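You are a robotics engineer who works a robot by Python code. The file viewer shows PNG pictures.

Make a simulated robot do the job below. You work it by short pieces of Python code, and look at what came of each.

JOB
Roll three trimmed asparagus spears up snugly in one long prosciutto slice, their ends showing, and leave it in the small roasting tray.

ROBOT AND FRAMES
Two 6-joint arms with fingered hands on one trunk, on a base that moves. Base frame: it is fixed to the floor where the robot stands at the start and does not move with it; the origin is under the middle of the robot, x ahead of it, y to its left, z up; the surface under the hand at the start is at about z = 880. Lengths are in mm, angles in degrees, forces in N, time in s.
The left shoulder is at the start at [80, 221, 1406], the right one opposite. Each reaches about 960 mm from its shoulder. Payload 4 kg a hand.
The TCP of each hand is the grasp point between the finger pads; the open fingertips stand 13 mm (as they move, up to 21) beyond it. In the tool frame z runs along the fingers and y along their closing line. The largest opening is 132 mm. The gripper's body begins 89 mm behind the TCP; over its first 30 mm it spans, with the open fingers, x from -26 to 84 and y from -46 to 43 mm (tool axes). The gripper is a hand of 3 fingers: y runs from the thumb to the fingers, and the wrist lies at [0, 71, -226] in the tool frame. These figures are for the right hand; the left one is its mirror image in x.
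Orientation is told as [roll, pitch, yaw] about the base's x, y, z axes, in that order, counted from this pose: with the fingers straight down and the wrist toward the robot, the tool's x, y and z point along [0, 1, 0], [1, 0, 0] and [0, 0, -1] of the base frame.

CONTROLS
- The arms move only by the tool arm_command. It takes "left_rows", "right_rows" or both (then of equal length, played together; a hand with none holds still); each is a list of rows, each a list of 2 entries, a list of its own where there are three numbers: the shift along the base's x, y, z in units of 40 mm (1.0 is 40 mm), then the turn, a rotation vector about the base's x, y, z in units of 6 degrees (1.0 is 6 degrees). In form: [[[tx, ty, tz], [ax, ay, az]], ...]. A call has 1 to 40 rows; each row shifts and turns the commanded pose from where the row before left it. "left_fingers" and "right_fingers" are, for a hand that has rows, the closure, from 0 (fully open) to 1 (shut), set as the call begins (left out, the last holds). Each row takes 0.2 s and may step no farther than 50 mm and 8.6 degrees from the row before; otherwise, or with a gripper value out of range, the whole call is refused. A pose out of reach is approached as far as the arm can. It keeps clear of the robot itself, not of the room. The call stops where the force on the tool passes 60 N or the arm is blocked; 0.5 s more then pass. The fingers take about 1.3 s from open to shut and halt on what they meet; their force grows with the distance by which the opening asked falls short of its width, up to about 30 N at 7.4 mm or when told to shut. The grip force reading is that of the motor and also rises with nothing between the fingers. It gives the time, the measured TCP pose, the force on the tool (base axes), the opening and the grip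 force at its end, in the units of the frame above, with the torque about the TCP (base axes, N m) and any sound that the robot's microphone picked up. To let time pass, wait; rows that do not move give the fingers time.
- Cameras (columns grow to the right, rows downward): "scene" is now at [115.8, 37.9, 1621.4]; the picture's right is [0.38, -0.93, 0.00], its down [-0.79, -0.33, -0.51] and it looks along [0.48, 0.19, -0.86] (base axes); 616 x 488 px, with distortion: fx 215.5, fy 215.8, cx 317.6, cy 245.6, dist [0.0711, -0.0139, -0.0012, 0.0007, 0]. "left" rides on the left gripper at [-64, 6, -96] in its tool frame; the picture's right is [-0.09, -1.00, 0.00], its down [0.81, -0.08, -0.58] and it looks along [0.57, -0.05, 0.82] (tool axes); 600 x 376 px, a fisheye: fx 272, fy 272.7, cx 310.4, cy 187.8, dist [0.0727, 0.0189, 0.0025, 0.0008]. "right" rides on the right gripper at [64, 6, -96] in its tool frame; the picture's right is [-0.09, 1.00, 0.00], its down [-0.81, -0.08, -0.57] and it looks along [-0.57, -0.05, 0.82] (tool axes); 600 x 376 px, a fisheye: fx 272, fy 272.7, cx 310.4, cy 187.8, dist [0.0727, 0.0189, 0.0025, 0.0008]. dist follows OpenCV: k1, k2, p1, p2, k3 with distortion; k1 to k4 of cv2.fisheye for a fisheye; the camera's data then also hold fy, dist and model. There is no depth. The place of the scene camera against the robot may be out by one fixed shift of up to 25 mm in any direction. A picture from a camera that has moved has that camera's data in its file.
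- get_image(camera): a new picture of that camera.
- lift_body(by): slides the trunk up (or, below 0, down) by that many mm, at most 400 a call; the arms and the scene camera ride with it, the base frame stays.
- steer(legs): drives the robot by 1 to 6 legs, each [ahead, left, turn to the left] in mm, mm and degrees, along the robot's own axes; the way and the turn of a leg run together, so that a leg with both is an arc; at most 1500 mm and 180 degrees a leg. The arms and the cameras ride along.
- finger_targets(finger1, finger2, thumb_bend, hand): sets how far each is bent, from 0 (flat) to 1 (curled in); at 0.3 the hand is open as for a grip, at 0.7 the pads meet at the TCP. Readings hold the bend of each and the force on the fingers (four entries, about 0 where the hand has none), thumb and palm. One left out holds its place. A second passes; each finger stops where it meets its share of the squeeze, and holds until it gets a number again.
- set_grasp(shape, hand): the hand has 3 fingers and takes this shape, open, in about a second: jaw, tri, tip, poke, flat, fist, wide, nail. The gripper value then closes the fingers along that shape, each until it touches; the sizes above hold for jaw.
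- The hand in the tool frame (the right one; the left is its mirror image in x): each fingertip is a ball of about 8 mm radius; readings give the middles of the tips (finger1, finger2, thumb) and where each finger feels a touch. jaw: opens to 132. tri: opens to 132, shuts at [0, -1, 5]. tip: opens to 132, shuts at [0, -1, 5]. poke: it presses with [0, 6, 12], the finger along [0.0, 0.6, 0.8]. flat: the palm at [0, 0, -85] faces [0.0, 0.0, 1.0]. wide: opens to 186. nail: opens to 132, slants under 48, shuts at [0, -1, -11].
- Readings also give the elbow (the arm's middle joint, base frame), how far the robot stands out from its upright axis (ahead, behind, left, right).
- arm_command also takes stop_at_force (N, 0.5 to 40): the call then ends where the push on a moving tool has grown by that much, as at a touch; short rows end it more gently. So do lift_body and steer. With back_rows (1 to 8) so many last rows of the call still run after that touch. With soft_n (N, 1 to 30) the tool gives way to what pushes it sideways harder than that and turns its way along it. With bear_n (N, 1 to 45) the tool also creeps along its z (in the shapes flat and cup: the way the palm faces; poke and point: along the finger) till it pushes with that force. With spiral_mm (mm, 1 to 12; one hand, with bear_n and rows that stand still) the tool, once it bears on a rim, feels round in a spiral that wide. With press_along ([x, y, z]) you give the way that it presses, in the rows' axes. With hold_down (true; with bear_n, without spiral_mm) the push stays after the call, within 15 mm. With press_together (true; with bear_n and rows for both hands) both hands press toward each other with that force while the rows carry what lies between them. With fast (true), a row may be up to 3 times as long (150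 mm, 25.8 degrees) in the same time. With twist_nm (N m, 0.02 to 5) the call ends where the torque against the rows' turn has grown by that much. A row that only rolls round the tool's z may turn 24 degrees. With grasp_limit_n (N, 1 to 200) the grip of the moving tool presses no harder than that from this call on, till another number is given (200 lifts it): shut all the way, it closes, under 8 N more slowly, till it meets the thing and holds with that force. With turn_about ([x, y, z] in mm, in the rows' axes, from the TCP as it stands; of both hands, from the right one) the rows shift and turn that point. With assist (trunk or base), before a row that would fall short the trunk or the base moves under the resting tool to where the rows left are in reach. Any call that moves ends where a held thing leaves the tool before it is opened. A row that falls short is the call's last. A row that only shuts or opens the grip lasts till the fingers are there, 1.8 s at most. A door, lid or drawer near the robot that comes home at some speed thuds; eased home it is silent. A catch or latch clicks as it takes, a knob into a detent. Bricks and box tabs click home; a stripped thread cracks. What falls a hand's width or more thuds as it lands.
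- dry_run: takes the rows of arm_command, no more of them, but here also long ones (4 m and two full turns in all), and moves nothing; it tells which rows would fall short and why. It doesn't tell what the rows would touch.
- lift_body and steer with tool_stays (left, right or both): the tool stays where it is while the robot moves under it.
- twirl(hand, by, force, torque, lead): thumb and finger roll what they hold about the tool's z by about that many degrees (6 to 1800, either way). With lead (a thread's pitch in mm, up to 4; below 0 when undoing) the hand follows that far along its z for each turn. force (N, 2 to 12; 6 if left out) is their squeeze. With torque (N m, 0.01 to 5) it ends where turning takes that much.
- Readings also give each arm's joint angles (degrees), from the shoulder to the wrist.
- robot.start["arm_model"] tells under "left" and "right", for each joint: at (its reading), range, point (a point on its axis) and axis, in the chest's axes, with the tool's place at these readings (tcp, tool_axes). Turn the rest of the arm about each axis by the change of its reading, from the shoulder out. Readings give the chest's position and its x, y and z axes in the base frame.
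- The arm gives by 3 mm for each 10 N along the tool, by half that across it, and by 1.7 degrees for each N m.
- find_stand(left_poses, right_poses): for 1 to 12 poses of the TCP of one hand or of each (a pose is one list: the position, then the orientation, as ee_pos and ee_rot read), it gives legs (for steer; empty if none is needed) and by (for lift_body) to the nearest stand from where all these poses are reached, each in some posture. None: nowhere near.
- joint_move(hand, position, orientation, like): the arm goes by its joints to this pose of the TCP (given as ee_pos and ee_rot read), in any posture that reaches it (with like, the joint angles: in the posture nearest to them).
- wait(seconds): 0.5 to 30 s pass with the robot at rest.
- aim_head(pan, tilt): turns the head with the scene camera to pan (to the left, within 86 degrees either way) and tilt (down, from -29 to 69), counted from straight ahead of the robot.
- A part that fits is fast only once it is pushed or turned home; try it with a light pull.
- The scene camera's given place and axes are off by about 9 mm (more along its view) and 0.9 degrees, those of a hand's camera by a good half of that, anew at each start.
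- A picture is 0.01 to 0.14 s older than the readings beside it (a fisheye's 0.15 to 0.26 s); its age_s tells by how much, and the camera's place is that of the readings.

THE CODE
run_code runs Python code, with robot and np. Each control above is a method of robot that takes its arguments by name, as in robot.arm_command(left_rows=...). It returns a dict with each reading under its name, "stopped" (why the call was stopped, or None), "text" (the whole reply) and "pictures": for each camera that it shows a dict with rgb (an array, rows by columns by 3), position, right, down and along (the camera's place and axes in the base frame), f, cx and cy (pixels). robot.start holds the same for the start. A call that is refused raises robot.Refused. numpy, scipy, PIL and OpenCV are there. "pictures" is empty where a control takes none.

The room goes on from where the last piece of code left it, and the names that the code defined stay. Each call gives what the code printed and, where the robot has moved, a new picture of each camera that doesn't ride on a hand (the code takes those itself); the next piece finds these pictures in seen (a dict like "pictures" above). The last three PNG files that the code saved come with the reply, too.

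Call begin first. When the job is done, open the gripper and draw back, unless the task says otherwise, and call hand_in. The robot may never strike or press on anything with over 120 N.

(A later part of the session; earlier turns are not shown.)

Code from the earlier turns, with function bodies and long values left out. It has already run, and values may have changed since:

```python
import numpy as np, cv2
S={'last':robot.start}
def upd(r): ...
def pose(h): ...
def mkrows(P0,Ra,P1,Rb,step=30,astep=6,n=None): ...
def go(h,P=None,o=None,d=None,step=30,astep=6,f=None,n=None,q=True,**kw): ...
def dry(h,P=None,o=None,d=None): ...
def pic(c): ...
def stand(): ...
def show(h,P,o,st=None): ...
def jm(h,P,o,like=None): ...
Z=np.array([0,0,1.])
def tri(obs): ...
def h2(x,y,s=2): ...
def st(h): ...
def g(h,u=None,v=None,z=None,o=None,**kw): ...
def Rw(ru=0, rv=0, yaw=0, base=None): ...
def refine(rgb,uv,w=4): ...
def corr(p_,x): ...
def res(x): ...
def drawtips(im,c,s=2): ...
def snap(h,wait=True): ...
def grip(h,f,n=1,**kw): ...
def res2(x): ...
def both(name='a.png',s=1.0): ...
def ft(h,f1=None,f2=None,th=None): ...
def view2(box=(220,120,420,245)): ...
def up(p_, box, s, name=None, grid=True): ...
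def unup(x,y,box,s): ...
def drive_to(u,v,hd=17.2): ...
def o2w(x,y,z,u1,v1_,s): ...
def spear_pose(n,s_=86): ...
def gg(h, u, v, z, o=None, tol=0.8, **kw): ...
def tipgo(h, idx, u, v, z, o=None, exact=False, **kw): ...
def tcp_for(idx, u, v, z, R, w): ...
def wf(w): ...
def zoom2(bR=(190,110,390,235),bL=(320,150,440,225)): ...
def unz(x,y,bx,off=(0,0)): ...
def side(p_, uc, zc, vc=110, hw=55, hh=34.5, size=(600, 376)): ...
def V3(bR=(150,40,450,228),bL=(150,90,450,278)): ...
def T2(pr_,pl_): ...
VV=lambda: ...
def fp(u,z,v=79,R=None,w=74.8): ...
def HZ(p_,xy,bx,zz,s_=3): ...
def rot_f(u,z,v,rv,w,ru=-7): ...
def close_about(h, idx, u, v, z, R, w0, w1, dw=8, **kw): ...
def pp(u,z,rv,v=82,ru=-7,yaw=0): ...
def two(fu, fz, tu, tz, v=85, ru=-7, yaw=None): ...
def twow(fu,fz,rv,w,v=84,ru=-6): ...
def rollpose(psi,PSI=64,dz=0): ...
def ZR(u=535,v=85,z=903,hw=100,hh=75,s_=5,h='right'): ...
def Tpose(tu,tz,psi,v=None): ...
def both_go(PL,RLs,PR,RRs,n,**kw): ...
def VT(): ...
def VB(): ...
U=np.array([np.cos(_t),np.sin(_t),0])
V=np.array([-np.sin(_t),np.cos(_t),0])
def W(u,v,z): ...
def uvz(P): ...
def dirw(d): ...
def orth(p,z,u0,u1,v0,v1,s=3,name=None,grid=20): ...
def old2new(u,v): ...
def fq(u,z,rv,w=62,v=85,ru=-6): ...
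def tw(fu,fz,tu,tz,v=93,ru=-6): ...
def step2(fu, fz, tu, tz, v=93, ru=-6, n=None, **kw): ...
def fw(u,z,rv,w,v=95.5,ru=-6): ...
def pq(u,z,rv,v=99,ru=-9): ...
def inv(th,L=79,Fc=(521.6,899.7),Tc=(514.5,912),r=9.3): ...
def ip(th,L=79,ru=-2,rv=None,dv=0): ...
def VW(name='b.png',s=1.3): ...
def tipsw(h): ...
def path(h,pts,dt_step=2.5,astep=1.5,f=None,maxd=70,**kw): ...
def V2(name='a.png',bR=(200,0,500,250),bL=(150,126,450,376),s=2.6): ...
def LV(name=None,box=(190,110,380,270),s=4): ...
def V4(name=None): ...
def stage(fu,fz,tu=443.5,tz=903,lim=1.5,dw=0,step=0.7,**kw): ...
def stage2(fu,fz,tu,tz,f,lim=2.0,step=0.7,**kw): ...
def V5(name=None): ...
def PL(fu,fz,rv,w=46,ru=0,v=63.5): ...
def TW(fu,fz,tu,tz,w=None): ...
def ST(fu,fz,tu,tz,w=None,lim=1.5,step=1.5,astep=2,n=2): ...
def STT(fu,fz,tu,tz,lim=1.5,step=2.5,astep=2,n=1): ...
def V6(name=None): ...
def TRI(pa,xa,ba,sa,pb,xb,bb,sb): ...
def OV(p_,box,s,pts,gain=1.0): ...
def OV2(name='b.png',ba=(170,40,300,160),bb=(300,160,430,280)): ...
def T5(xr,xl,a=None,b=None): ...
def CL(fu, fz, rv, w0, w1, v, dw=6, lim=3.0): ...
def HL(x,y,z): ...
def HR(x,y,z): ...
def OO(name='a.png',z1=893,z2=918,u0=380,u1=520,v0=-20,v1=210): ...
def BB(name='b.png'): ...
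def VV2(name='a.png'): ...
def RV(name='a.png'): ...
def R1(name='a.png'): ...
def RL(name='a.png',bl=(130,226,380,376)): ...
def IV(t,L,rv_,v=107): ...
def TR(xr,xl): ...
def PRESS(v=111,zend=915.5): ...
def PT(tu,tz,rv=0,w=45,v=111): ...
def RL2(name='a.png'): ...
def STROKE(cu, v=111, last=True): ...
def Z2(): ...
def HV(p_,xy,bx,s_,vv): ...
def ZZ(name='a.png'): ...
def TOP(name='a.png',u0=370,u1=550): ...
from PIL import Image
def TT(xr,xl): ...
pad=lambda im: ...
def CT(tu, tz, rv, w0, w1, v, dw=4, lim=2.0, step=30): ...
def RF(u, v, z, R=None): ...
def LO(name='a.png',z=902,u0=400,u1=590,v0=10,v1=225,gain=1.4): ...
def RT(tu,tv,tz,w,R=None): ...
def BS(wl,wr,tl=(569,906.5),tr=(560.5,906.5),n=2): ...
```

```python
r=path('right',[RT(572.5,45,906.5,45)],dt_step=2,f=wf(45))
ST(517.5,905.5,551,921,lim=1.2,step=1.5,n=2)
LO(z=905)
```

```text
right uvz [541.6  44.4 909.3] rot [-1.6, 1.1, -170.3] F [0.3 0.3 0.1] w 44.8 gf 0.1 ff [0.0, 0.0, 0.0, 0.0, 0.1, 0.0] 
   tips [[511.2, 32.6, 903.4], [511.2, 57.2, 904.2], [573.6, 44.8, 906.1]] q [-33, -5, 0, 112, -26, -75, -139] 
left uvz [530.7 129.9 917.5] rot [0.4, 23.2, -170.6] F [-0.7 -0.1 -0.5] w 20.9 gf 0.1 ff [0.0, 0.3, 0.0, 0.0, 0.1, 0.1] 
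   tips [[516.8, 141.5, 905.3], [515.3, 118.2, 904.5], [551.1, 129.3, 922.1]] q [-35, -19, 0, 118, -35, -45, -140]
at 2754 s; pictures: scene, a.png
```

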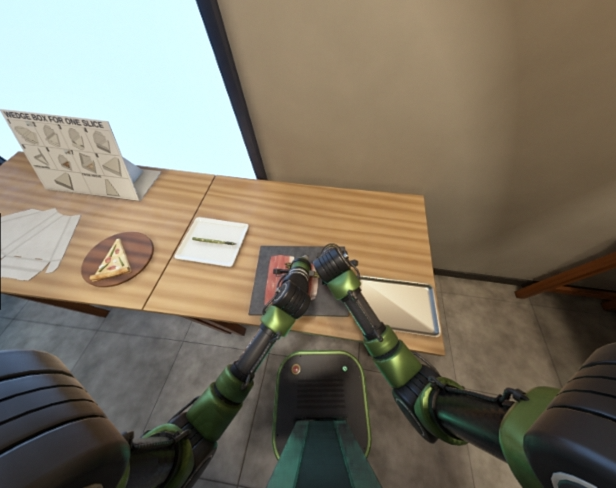

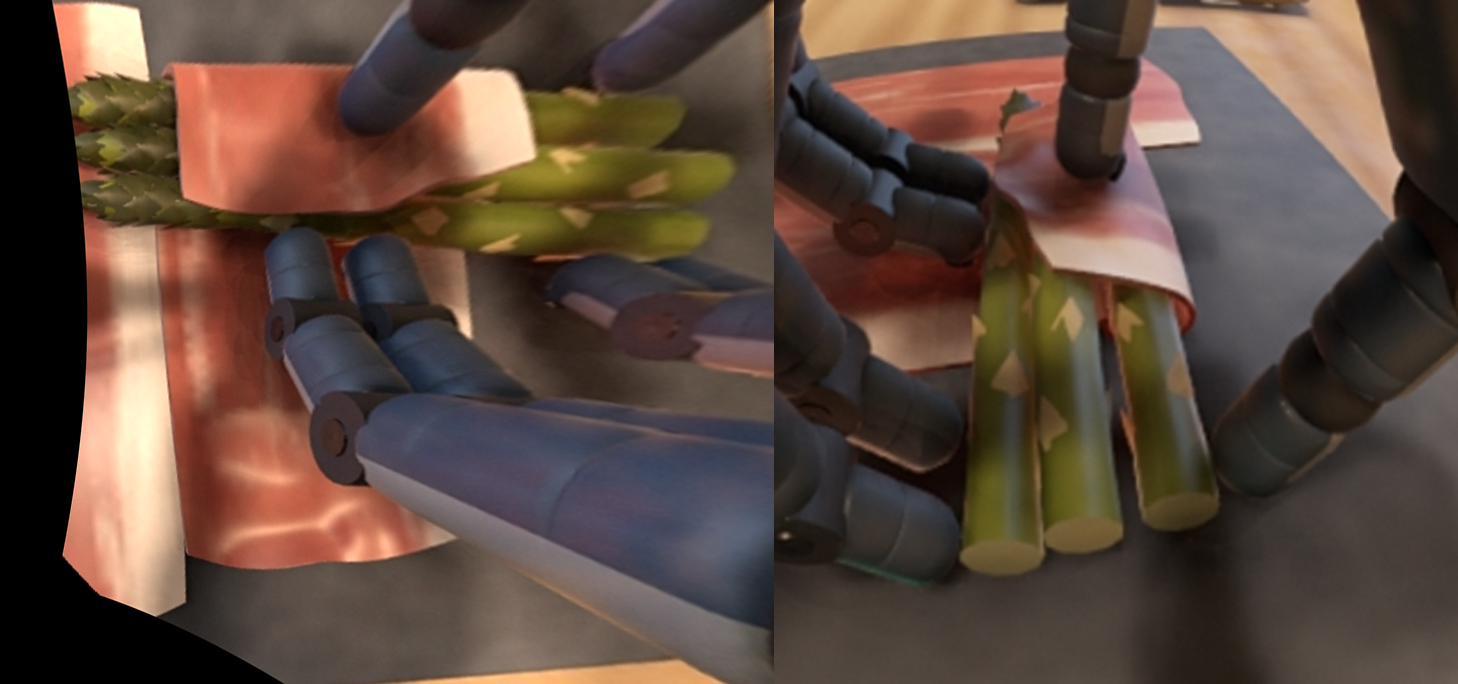

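```python
ST(515,906,553,927,lim=1.2,step=3,n=0)
ST(513.5,906,572,924,lim=1.2,step=4,astep=3,n=0)
ST(513.5,906,578,909,lim=1.2,step=4,astep=3,n=0)
r=path('right',[RT(569.5,45,906.5,45)],dt_step=2)
ST(513.5,906,572,910.5,lim=1.2,step=2,n=0)
ST(513.5,906,568,914,lim=1.2,step=2,n=1)
LO(z=905)
```

```text
left uvz [531.2 129.2 921.4] rot [-0.4, 27.6, -170.8] F [0.4 0.3 0.5] w 25.9 gf 0.2 ff [0.0, 0.2, 0.0, 0.0, 0.1, 0.0] 
   tips [[514.9, 141.9, 908.1], [515.6, 118.5, 906.0], [553.9, 128.7, 927.8]] q [-37, -21, 0, 118, -43, -41, -133] 
left uvz [541.2 133.  918. ] rot [0.0, 16.4, -170.2] F [-0.5  0.7 -0.2] w 43.6 gf 0.1 ff [0.0, 0.0, 0.0, 0.1, 0.0, 0.1] 
   tips [[513.9, 145.5, 904.5], [513.8, 120.8, 904.3], [572.5, 131.9, 923.6]] q [-32, -14, 0, 118, -26, -52, -150] 
left uvz [545.4 132.4 912.4] rot [0.1, 1.7, -170.4] F [-0.1 -0.2 -0.1] w 47.3 gf 0.1 ff [0.0, 0.1, 0.0, 0.0, 0.1, 0.1] 
   tips [[513.6, 145.2, 906.5], [513.6, 121.0, 905.3], [578.6, 132.3, 910.1]] q [-28, -5, 0, 113, -14, -68, -159] 
right uvz [538.7  46.4 911.1] rot [-1.6, 1.1, -170.4] F [ 0.4 -0.1  0.6] w 45.1 gf 0.0 ff [0.0, 0.0, 0.0, 0.0, 0.1, 0.1] 
   tips [[508.2, 34.6, 905.2], [508.2, 59.3, 906.0], [570.6, 46.7, 907.9]] q [-34, -5, 0, 112, -26, -75, -139] 
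left uvz [543.7 129.7 913.9] rot [-0.1, 3.4, -170.6] F [ 0.2 -0.2  0.5] w 42.5 gf 0.1 ff [0.0, 0.4, 0.0, 0.0, 0.0, 0.1] 
   tips [[514.7, 142.6, 907.0], [514.0, 118.0, 906.1], [574.4, 129.2, 911.4]] q [-29, -7, 0, 114, -16, -67, -158] 
left uvz [539.4 131.2 913.9] rot [0.0, 7.3, -170.6] F [ 1.2 -0.3  0.4] w 41.6 gf 1.1 ff [0.1, 0.2, 0.0, 0.0, 0.0, 0.0] 
   tips [[513.6, 143.7, 905.2], [512.3, 119.8, 905.6], [569.8, 131.1, 913.5]] q [-30, -10, 0, 116, -18, -62, -156]
at 2762 s; pictures: scene, a.png
```

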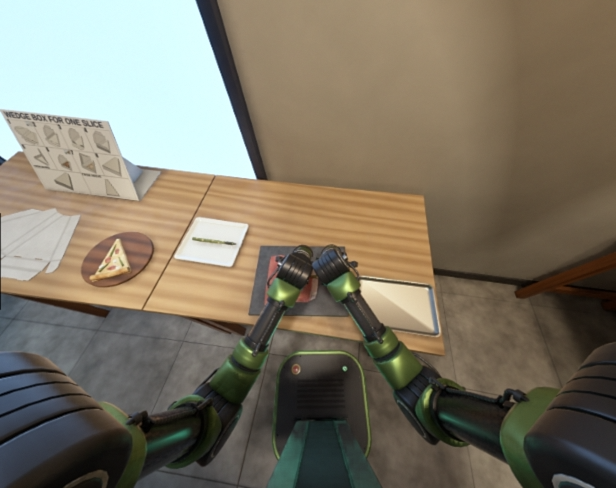

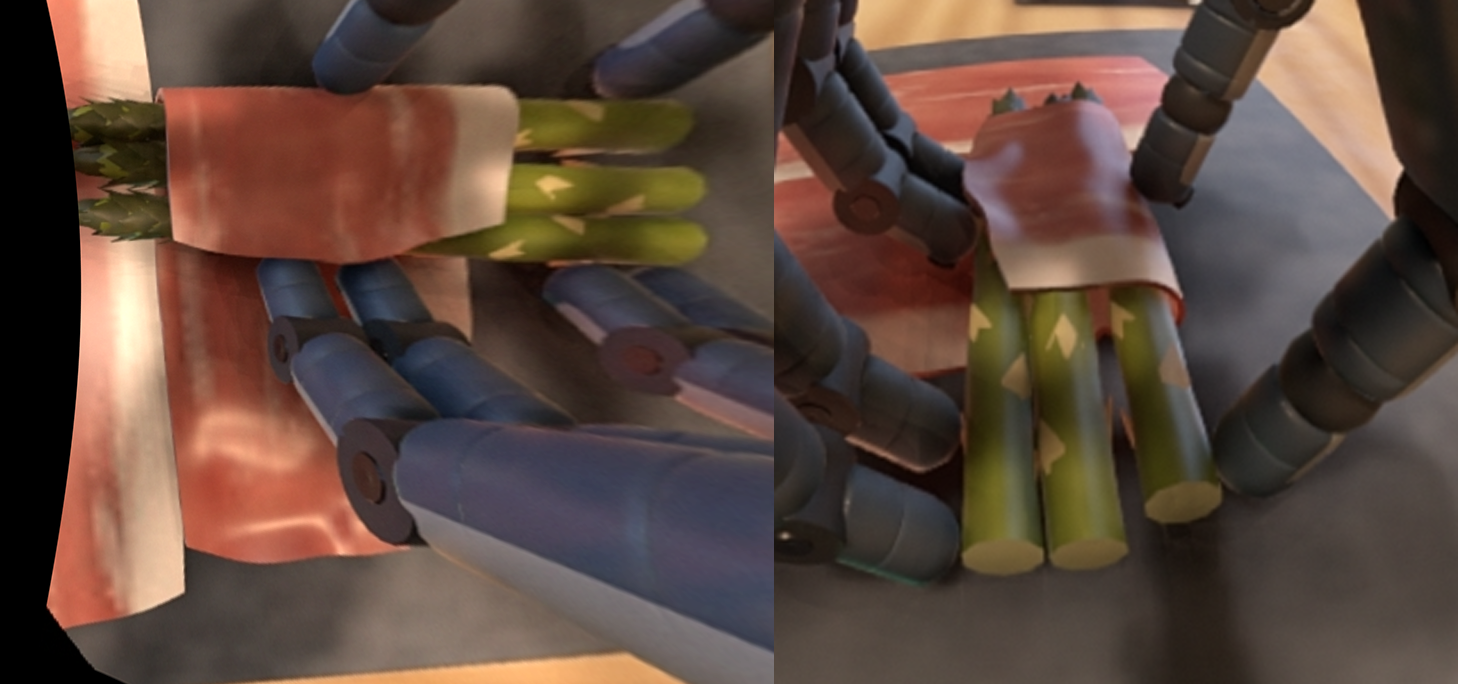

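```python
ST(515,906,579,917,lim=1.2,step=2.5,n=0)
P,Rc=pose('left'); c=uvz(P)
r=path('left',[(c[0]-7,c[1],c[2]+1,Rc),(c[0]-14,c[1],c[2]+22,Rc)],dt_step=4)
Rp=Rw(0,0,2)
r=path('left',[(480,130,945,Rp),(450,128,935,Rp)],dt_step=9,astep=3,f=wf(28))
a=snap('right'); b=snap('left',False); S['R'],S['L']=a,b
i1=np.clip(np.array(orth(b,893.3,390,590,50,215,s=3.6))*1.2,0,255).astype(np.uint8)
i2=up(a,(150,0,450,300),1); i2=cv2.resize(i2,(i1.shape[0],i1.shape[0]),interpolation=cv2.INTER_CUBIC)
Image.fromarray(np.hstack([i1,i2])).save('a.png')
```

```text
left uvz [545.5 130.8 915.6] rot [0.0, 8.9, -170.5] F [-1.3  0.2  0. ] w 48.6 gf 0.1 ff [0.1, 0.2, 0.0, 0.1, 0.1, 0.1] 
   tips [[514.6, 143.5, 906.0], [514.3, 118.9, 906.1], [577.9, 130.5, 916.2]] q [-30, -9, 0, 116, -19, -61, -156] 
left uvz [532.3 130.6 937.3] rot [0.1, 8.9, -170.5] F [0.  0.  0.8] w 48.6 gf 0.1 ff [0.0, 0.0, 0.0, 0.1, 0.1, 0.0] 
   tips [[501.4, 143.3, 927.7], [501.2, 118.7, 927.8], [564.7, 130.3, 937.9]] q [-31, -11, 0, 120, -19, -65, -156] 
left uvz [450.1 127.6 934.3] rot [0.1, 0.1, -167.6] F [-0.3 -0.7  0.2] w 28.9 gf 0.1 ff [0.1, 0.0, 0.0, 0.0, 0.0, 0.0] 
   tips [[427.6, 139.2, 929.4], [428.7, 114.7, 929.2], [473.2, 128.4, 930.0]] q [-37, -16, 0, 127, -20, -76, -150]
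at 2769 s; pictures: scene, a.png
```

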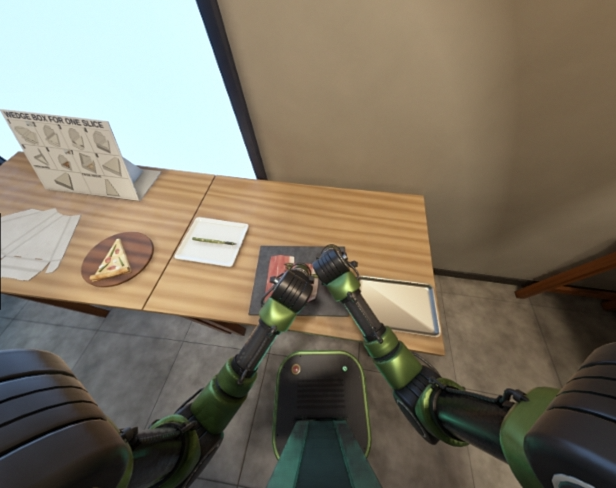

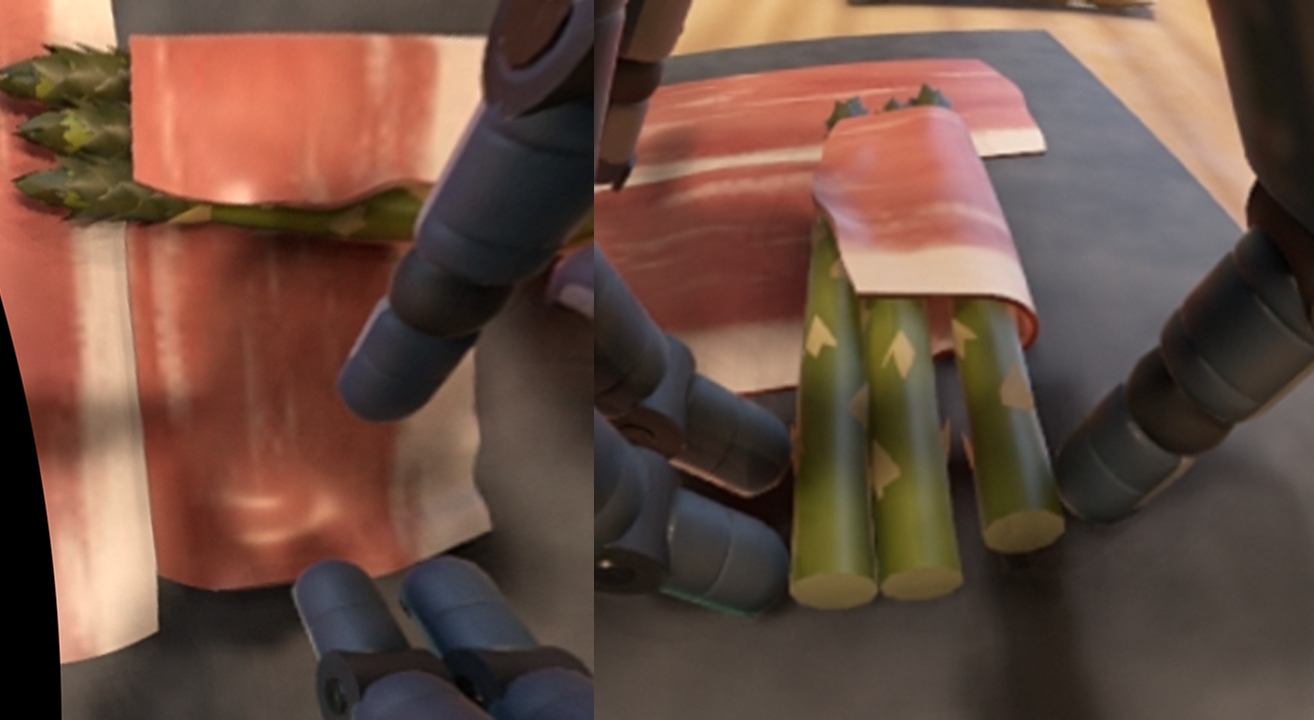

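```python
YL=2
r=path('left',[PT(465,915,0,w=16,v=127)],dt_step=6,f=wf(16))
r=path('left',[PT(465,899,0,w=16,v=127)],dt_step=2,stop_at_force=2.5); print(r['stopped'])
def row(du=0,dv=0,dz=0): return [list(map(float,(U*du+V*dv+Z*dz)/40)),[0,0,0]]
r=upd(robot.arm_command(left_rows=[row()],bear_n=3)); st('left')
for w_,du in ((10,3),(4,3),(-6,3.5)):
    r=upd(robot.arm_command(left_rows=[row(du),row()],left_fingers=float(min(1,wf(w_))),bear_n=3,grasp_limit_n=6)); st('left')
RL2()
```

```text
left uvz [448.7 127.8 919.7] rot [0.1, 0.0, -167.6] F [ 0.5 -0.2 -0.1] w 18.4 gf 1.1 ff [0.1, 0.0, 0.0, 0.0, 0.0, 0.0] 
   tips [[432.3, 138.8, 914.6], [432.2, 115.6, 914.8], [466.9, 128.6, 915.3]] q [-37, -17, 0, 125, -21, -74, -148] 
left uvz [450.4 127.1 907.8] rot [0.2, 0.1, -167.5] F [0.1 0.2 2.3] w 14.7 gf 0.0 ff [0.0, 0.0, 0.0, 0.0, 0.0, 0.1] 
   tips [[434.0, 137.8, 901.7], [433.8, 114.0, 902.8], [467.2, 127.5, 903.7]] q [-37, -18, 0, 124, -21, -72, -147] STOP stopped in row 9 (left hand): the force on the tool changed by as much as was asked; the commanded pose now lies on the row's line, as far along as the tool got
stopped in row 9 (left hand): the force on the tool changed by as much as was asked; the commanded pose now lies on the row's line, as far along as the tool got
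left uvz [450.  127.1 907.6] rot [-0.3, 0.2, -167.1] F [-0.1  0.3  2.1] w 15.9 gf 0.1 ff [0.1, 0.0, 0.1, 0.0, 0.0, 0.0] 
   tips [[432.9, 138.5, 902.5], [433.5, 113.9, 902.5], [466.8, 127.6, 903.6]] q [-37, -17, 0, 123, -22, -72, -147] 
left uvz [452.3 127.  906.4] rot [-0.2, 0.1, -167.1] F [0.7 0.4 0.7] w 12.4 gf 5.4 ff [0.1, 0.0, 0.0, 0.0, 0.1, 0.1] 
   tips [[441.0, 138.0, 901.6], [442.0, 114.9, 903.5], [460.8, 127.4, 903.9]] q [-37, -17, 0, 123, -22, -72, -147] 
left uvz [454.6 127.1 905.7] rot [-0.2, 0.1, -167.1] F [-1.5 -1.   2.3] w 5.4 gf 5.8 ff [0.1, 0.1, 0.1, 0.1, 0.1, 0.0] 
   tips [[445.3, 139.0, 901.6], [447.6, 114.7, 900.7], [460.1, 127.5, 903.5]] q [-37, -17, 0, 122, -21, -72, -147] 
left uvz [456.3 125.8 907.1] rot [-0.2, 0.1, -167.2] F [-1.9  0.1  2.9] w 1.1 gf 6.4 ff [0.0, 0.0, 0.1, 0.0, 0.1, 0.0] 
   tips [[448.5, 137.1, 903.5], [450.7, 113.5, 902.3], [459.9, 126.2, 904.9]] q [-36, -16, 0, 122, -21, -72, -148]
at 2777 s; pictures: scene, a.png
```

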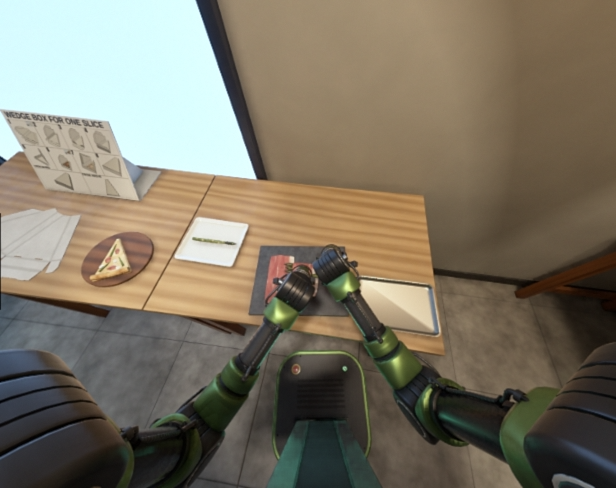

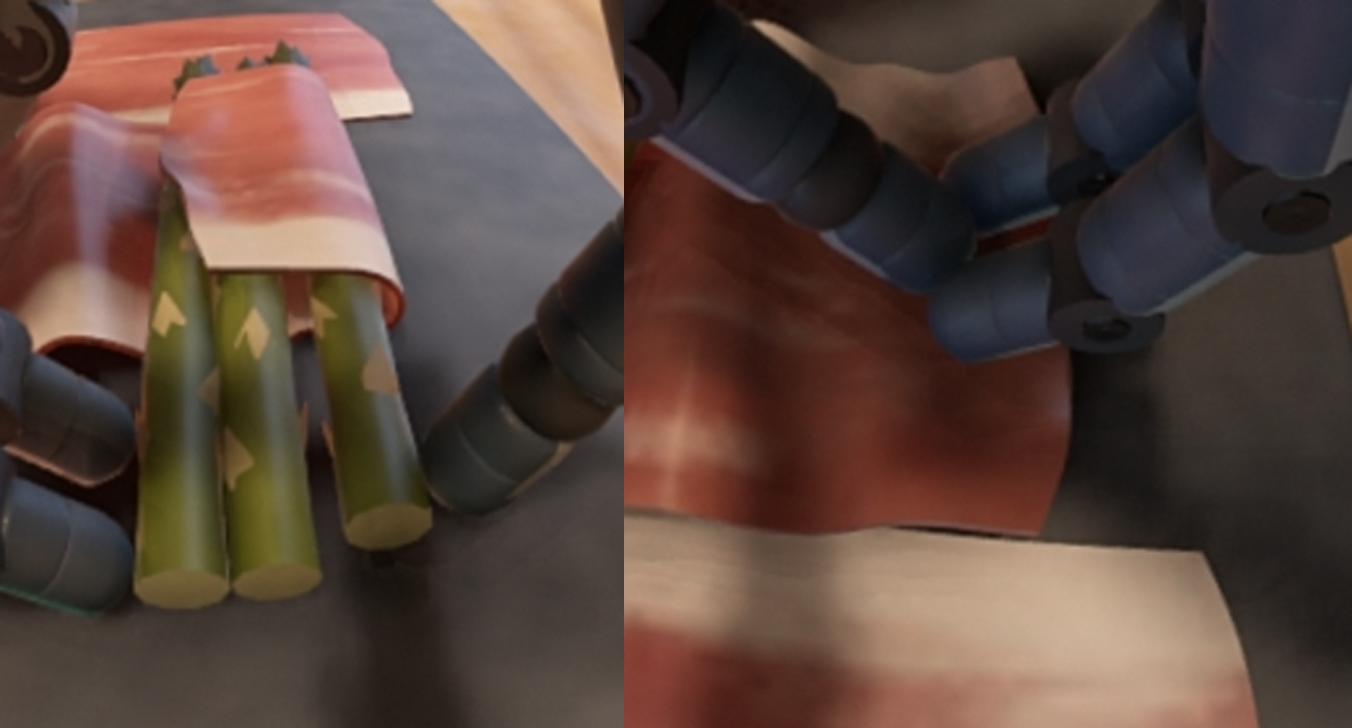

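```python
r=upd(robot.arm_command(left_rows=[row(-2.5)]*6+[row()],bear_n=2.5)); st('left')
RL2()
```

```text
left uvz [442.9 125.3 905.9] rot [-0.2, 0.2, -167.2] F [ 0.7 -0.4  1.9] w 0.1 gf 5.8 ff [0.1, 0.0, 0.0, 0.1, 0.0, 0.1] 
   tips [[437.0, 136.3, 901.5], [438.8, 113.7, 901.4], [447.8, 125.7, 903.5]] q [-38, -18, 0, 124, -22, -72, -146]
at 2779 s; pictures: scene, a.png
```

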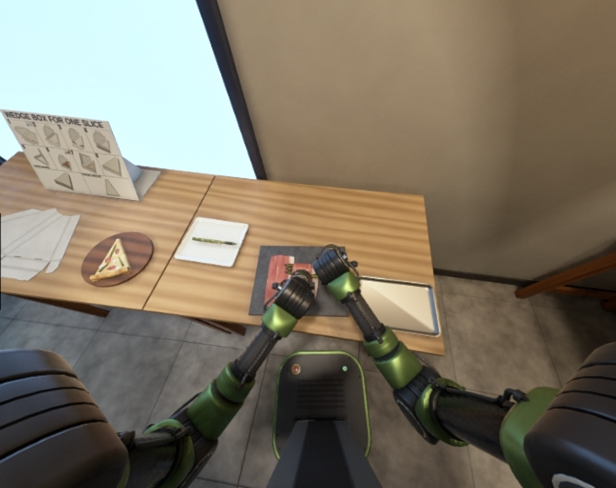

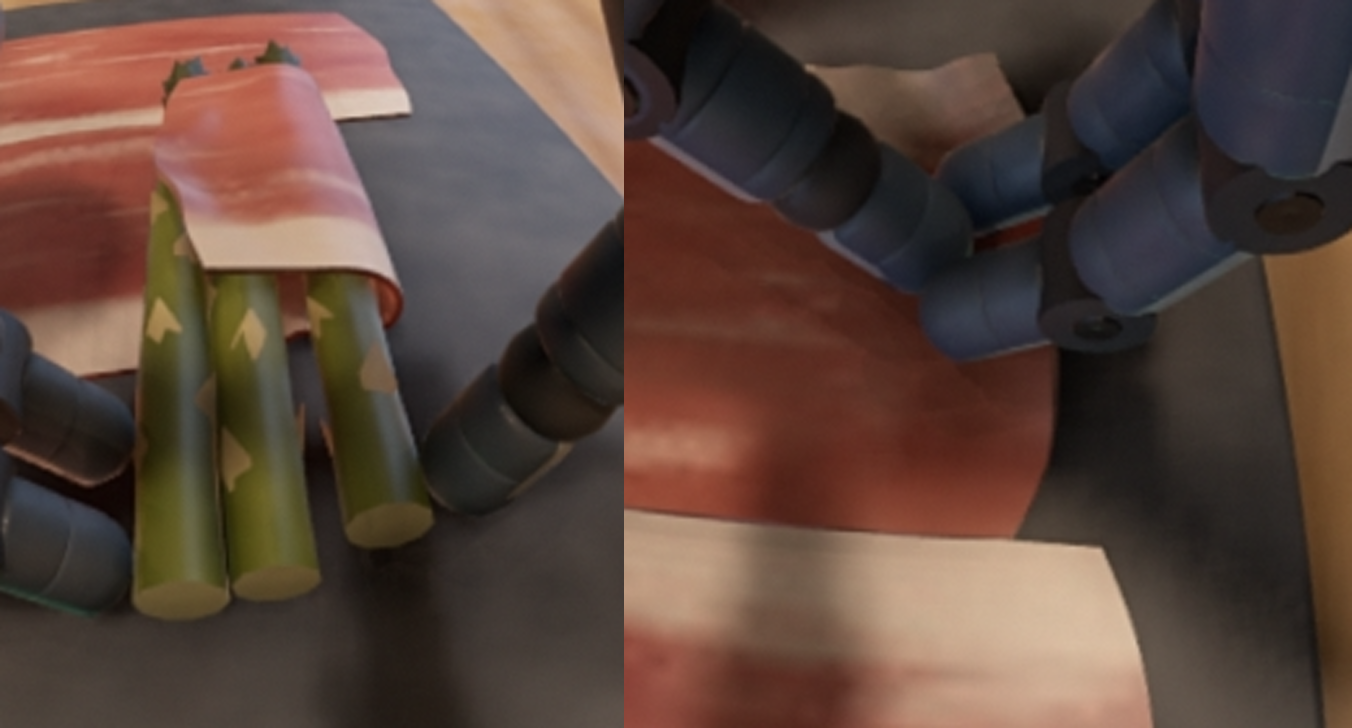

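```python
P,Rc=pose('left'); c=uvz(P)
r=path('left',[(c[0],c[1],c[2]+9,Rc)],dt_step=4)
r=path('left',[PT(470,912,3,w=19,v=127)],dt_step=4,f=wf(19)); grip('left',wf(19),n=1)
r=path('left',[PT(470,899,3,w=19,v=127)],dt_step=2,stop_at_force=3); print(r['stopped'])
r=upd(robot.arm_command(left_rows=[row()]*2,bear_n=4.5)); st('left'); print(r['left_torque'])
def PIN(w_,rv_,tu=470):
    T_=tipsw('left'); p=PT(tu,T_[2][2],rv_,w=w_,v=127); P0,Ra=pose('left')
    rows=mkrows(P0,Ra,W(*p[:3]),p[3],30,4,1)+[row()]
    r=upd(robot.arm_command(left_rows=rows,left_fingers=float(min(1,wf(w_))),bear_n=4.5,grasp_limit_n=8)); st('left')
PIN(13,4.5)
RL2()
```

```text
left uvz [443.7 126.4 909. ] rot [-0.2, 0.1, -167.1] F [-0.5 -0.4 -0.4] w 0.0 gf 6.7 ff [0.0, 0.0, 0.1, 0.1, 0.0, 0.0] 
   tips [[437.7, 137.4, 904.6], [439.5, 114.8, 904.6], [448.5, 126.8, 906.6]] q [-38, -18, 0, 124, -22, -72, -146] STOP stopped in row 3 (left hand): the held thing left the tool; the commanded pose is now the measured one
left uvz [451.4 125.1 917.2] rot [0.1, -3.1, -167.5] F [-0.4 -0.3  0.1] w 19.1 gf 0.2 ff [0.0, 0.0, 0.0, 0.1, 0.1, 0.0] 
   tips [[433.1, 136.6, 913.1], [435.0, 112.5, 912.7], [469.3, 126.7, 912.4]] q [-35, -15, 0, 124, -18, -76, -150] 
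left uvz [452.3 125.8 908.5] rot [0.1, -2.9, -167.5] F [-0.6 -1.   2.2] w 18.9 gf 0.1 ff [0.0, 0.0, 0.1, 0.0, 0.0, 0.0] 
   tips [[433.9, 137.4, 904.4], [435.9, 113.2, 904.0], [470.7, 125.8, 903.5]] q [-35, -15, 0, 122, -18, -75, -150] STOP stopped in row 7 (left hand): the force on the tool changed by as much as was asked; the commanded pose now lies on the row's line, as far along as the tool got
stopped in row 7 (left hand): the force on the tool changed by as much as was asked; the commanded pose now lies on the row's line, as far along as the tool got
left uvz [452.4 125.7 908.4] rot [0.1, -2.9, -167.5] F [ 0.2 -0.2  3.9] w 18.8 gf 0.1 ff [0.1, 0.0, 0.0, 0.1, 0.1, 0.0] 
   tips [[434.0, 137.3, 904.3], [436.0, 113.1, 903.9], [470.8, 125.7, 903.4]] q [-35, -15, 0, 122, -18, -75, -150] 
[0.0, -0.07, -0.01]
left uvz [456.8 128.4 908.1] rot [-0.3, -4.6, -167.5] F [ 0.1 -0.6 -0.1] w 12.3 gf 7.7 ff [0.0, 0.1, 0.0, 0.0, 0.0, 0.0] 
   tips [[444.6, 140.7, 905.2], [445.7, 115.6, 905.3], [467.8, 128.9, 905.6]] q [-34, -14, 0, 121, -17, -76, -151] STOP stopped in row 2 (left hand): the held thing left the tool; the commanded pose is now the measured one
at 2786 s; pictures: scene, a.png
```

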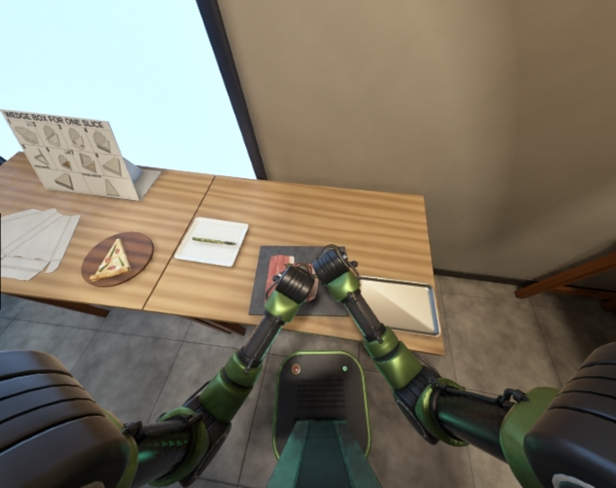

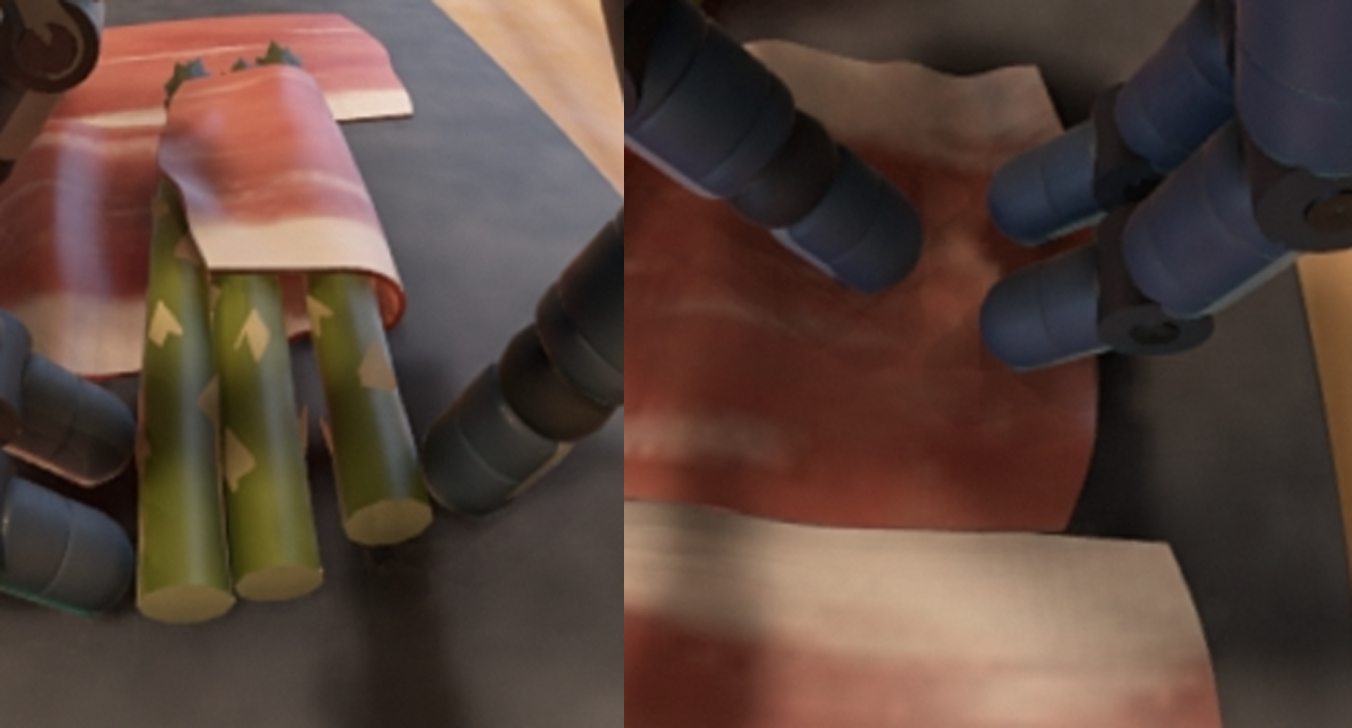

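```python
r=upd(robot.arm_command(left_rows=[row(0,0,-1)]*2+[row()]*2,bear_n=4.5)); st('left'); print(r['left_torque'])
def PIN2(w_,du,drv,f=4.5):
    rows=[[row(du)[0],list(map(float,V*drv/6))],row(),row()]
    r=upd(robot.arm_command(left_rows=rows,left_fingers=float(min(1,wf(w_))),bear_n=f,grasp_limit_n=12)); st('left'); print(r['left_torque'])
PIN2(2,3.5,1.5)
RL2()
```

```text
left uvz [456.  128.8 908.2] rot [-0.3, -4.5, -167.6] F [-3.1  0.8  6.3] w 12.5 gf 0.0 ff [0.0, 0.1, 0.1, 0.0, 0.0, 0.1] 
   tips [[440.8, 140.2, 903.6], [441.9, 116.4, 904.4], [469.9, 129.6, 903.5]] q [-34, -14, 0, 122, -18, -76, -151] 
[-0.02, -0.04, -0.01]
left uvz [460.8 128.4 909.5] rot [-0.2, -5.8, -167.4] F [ 1.  -1.6  2.3] w 0.1 gf 11.6 ff [0.1, 0.0, 0.0, 0.1, 0.1, 0.1] 
   tips [[457.1, 140.8, 903.4], [457.5, 116.1, 904.4], [464.9, 128.2, 904.0]] q [-33, -13, 0, 121, -16, -78, -152] 
[0.01, -0.04, -0.06]
at 2789 s; pictures: scene, a.png
```

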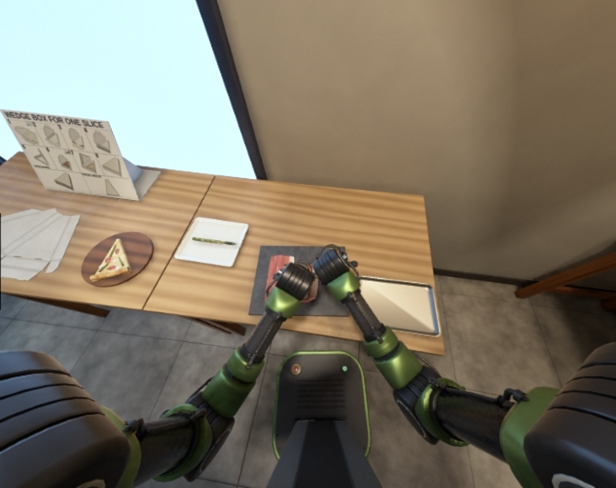

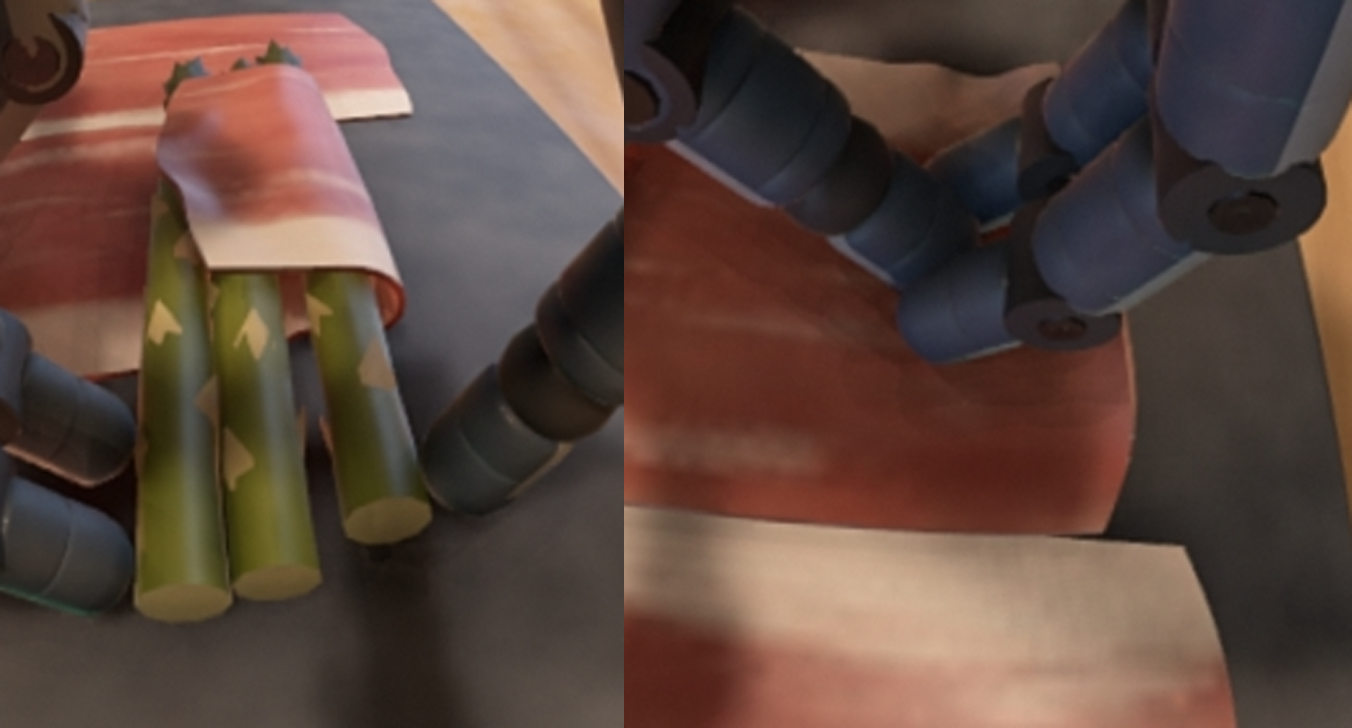

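```python
P,Rc=pose('left'); c=uvz(P)
grip('left',wf(8),n=1,grasp_limit_n=8)
r=path('left',[(c[0],c[1],c[2]+9,Rc)],dt_step=4)
r=path('left',[PT(472,912,1,w=22,v=127)],dt_step=4,f=wf(22)); grip('left',wf(22),n=1)
r=upd(robot.wait(seconds=0.6)); T0=np.array(r['left_torque']); F0=np.array(r['left_ft_force']); print(T0,F0)
r=path('left',[PT(472,899,1,w=22,v=127)],dt_step=2,stop_at_force=3)
r=upd(robot.arm_command(left_rows=[row()]*3,bear_n=5)); st('left')
r=upd(robot.wait(seconds=0.6)); print(r['left_torque'],r['left_ft_force']); st('left')
RL2()
```

```text
left uvz [457.6 129.  915.3] rot [-0.2, -6.0, -167.5] F [0.3 0.3 0.1] w 7.4 gf 0.0 ff [0.1, 0.1, 0.1, 0.0, 0.0, 0.1] 
   tips [[444.7, 140.6, 911.5], [446.1, 116.1, 911.0], [470.5, 129.3, 908.5]] q [-34, -13, 0, 122, -16, -79, -153] 
left uvz [453.5 126.5 916.5] rot [-0.2, -1.2, -167.5] F [-0.3 -0.   0.3] w 22.0 gf 0.1 ff [0.0, 0.0, 0.0, 0.1, 0.0, 0.1] 
   tips [[434.6, 138.2, 911.7], [435.5, 113.9, 911.6], [473.7, 127.2, 912.1]] q [-36, -16, 0, 124, -20, -75, -149] 
[ 0.03  0.01 -0.04] [-0.4 -1.  -0.7]
left uvz [453.  125.7 909. ] rot [0.1, -1.0, -167.5] F [-0.7 -0.2  2. ] w 21.0 gf 0.0 ff [0.1, 0.0, 0.0, 0.0, 0.1, 0.0] 
   tips [[434.1, 137.3, 904.1], [434.9, 113.1, 904.1], [473.2, 126.4, 904.6]] q [-36, -16, 0, 123, -20, -73, -148] STOP stopped in row 7 (left hand): the force on the tool changed by as much as was asked; the commanded pose now lies on the row's line, as far along as the tool got
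left uvz [452.4 125.5 907.4] rot [0.1, -0.9, -167.5] F [0.5 0.5 3.6] w 22.1 gf 0.1 ff [0.1, 0.0, 0.0, 0.0, 0.0, 0.0] 
   tips [[433.5, 137.1, 902.5], [434.4, 112.9, 902.5], [472.7, 126.2, 903.1]] q [-36, -16, 0, 123, -20, -73, -148] 
[0.05, -0.07, 0.04] [0.1, 0.4, 3.7]
left uvz [452.7 125.6 907.4] rot [0.1, -0.9, -167.5] F [0.2 0.4 3.7] w 22.1 gf 0.0 ff [0.1, 0.1, 0.0, 0.0, 0.0, 0.0] 
   tips [[433.9, 137.2, 902.5], [434.7, 112.9, 902.5], [473.0, 126.3, 903.1]] q [-36, -16, 0, 123, -20, -73, -148]
at 2799 s; pictures: scene, a.png
```

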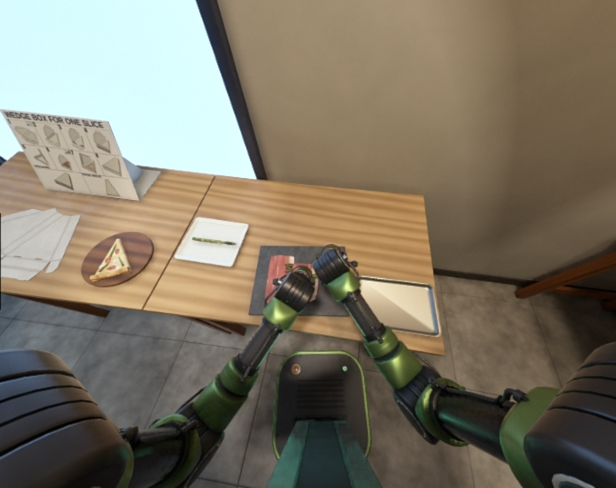

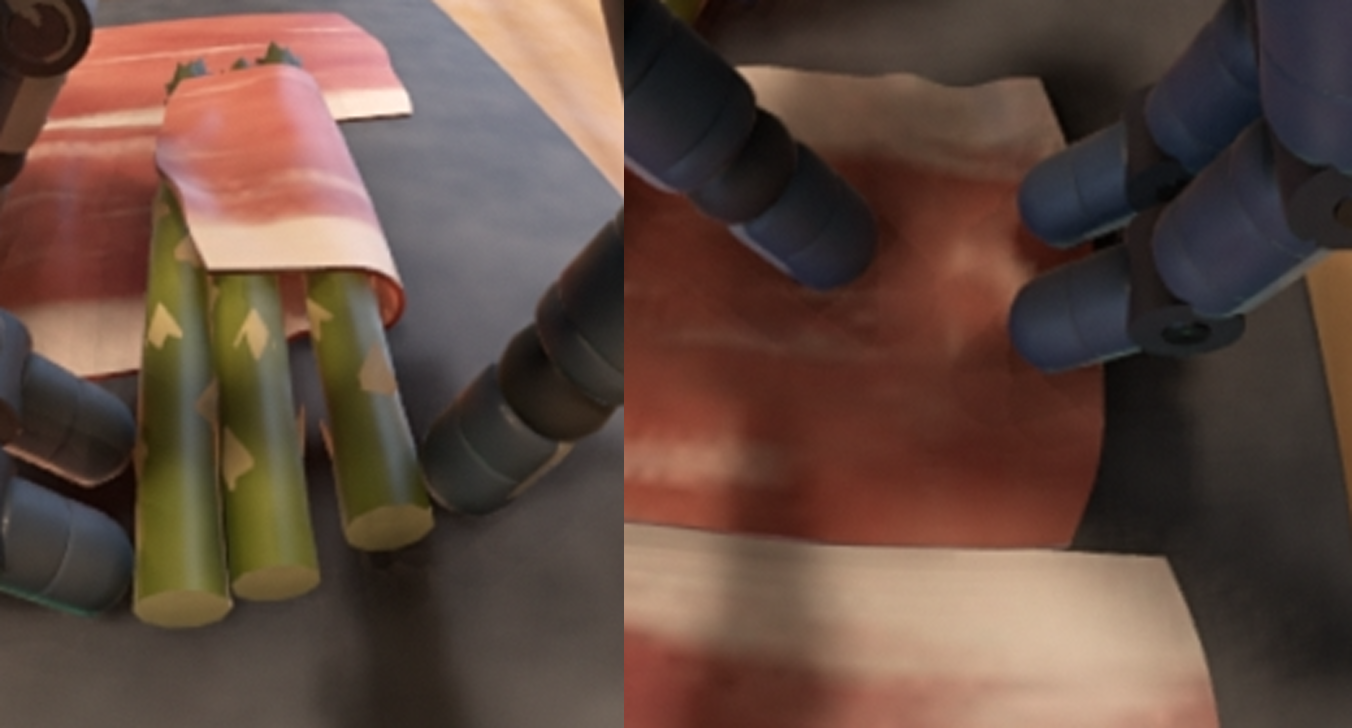

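```python
def TILT(d,f=5):
    r=upd(robot.arm_command(left_rows=[[[0,0,0],list(map(float,V*d/6))]]+[row()]*3,bear_n=f))
    r=upd(robot.wait(seconds=0.8)); print(r['left_torque'],r['left_ft_force']); st('left')
TILT(-1.2)
```

```text
[0.0, -0.04, 0.01] [-0.3, -0.8, 5.4]
left uvz [452.6 124.9 907.5] rot [0.0, 0.4, -167.5] F [-0.4 -0.7  5.4] w 22.2 gf 0.1 ff [0.0, 0.0, 0.0, 0.0, 0.0, 0.0] 
   tips [[433.8, 136.5, 902.2], [434.7, 112.2, 902.2], [473.2, 124.7, 903.6]] q [-37, -17, 0, 123, -21, -71, -147]
at 2801 s; pictures: scene
```

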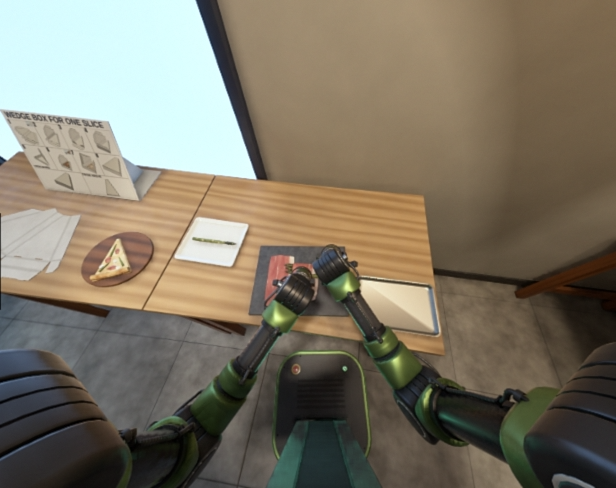

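```python
r=upd(robot.arm_command(left_rows=[row(2.25)]*4+[row()]*3,bear_n=6)); st('left')
r=upd(robot.wait(seconds=0.5)); print(r['left_torque'],r['left_ft_force'])
r=upd(robot.arm_command(left_rows=[row()]*5,left_fingers=1.0,bear_n=6,grasp_limit_n=8)); st('left'); print(r['left_torque'])
RL2()
```

```text
left uvz [461.2 125.6 907.3] rot [0.1, 0.1, -167.6] F [-2.   0.3  4.9] w 22.2 gf 0.0 ff [0.1, 0.0, 0.0, 0.0, 0.0, 0.0] 
   tips [[442.6, 137.4, 901.5], [443.2, 113.0, 902.1], [481.7, 125.4, 903.3]] q [-36, -16, 0, 122, -21, -72, -148] 
[-0.03, 0.04, 0.01] [-0.8, 0.5, 3.6]
left uvz [461.3 125.3 907.5] rot [0.1, 0.5, -167.5] F [0.3 1.4 6.1] w 0.0 gf 7.7 ff [0.1, 0.1, 0.1, 0.0, 0.0, 0.0] 
   tips [[458.5, 136.7, 902.4], [457.3, 113.2, 902.4], [475.1, 125.6, 903.9]] q [-36, -16, 0, 122, -21, -71, -148] 
[0.06, -0.01, -0.02]
at 2805 s; pictures: scene, a.png
```

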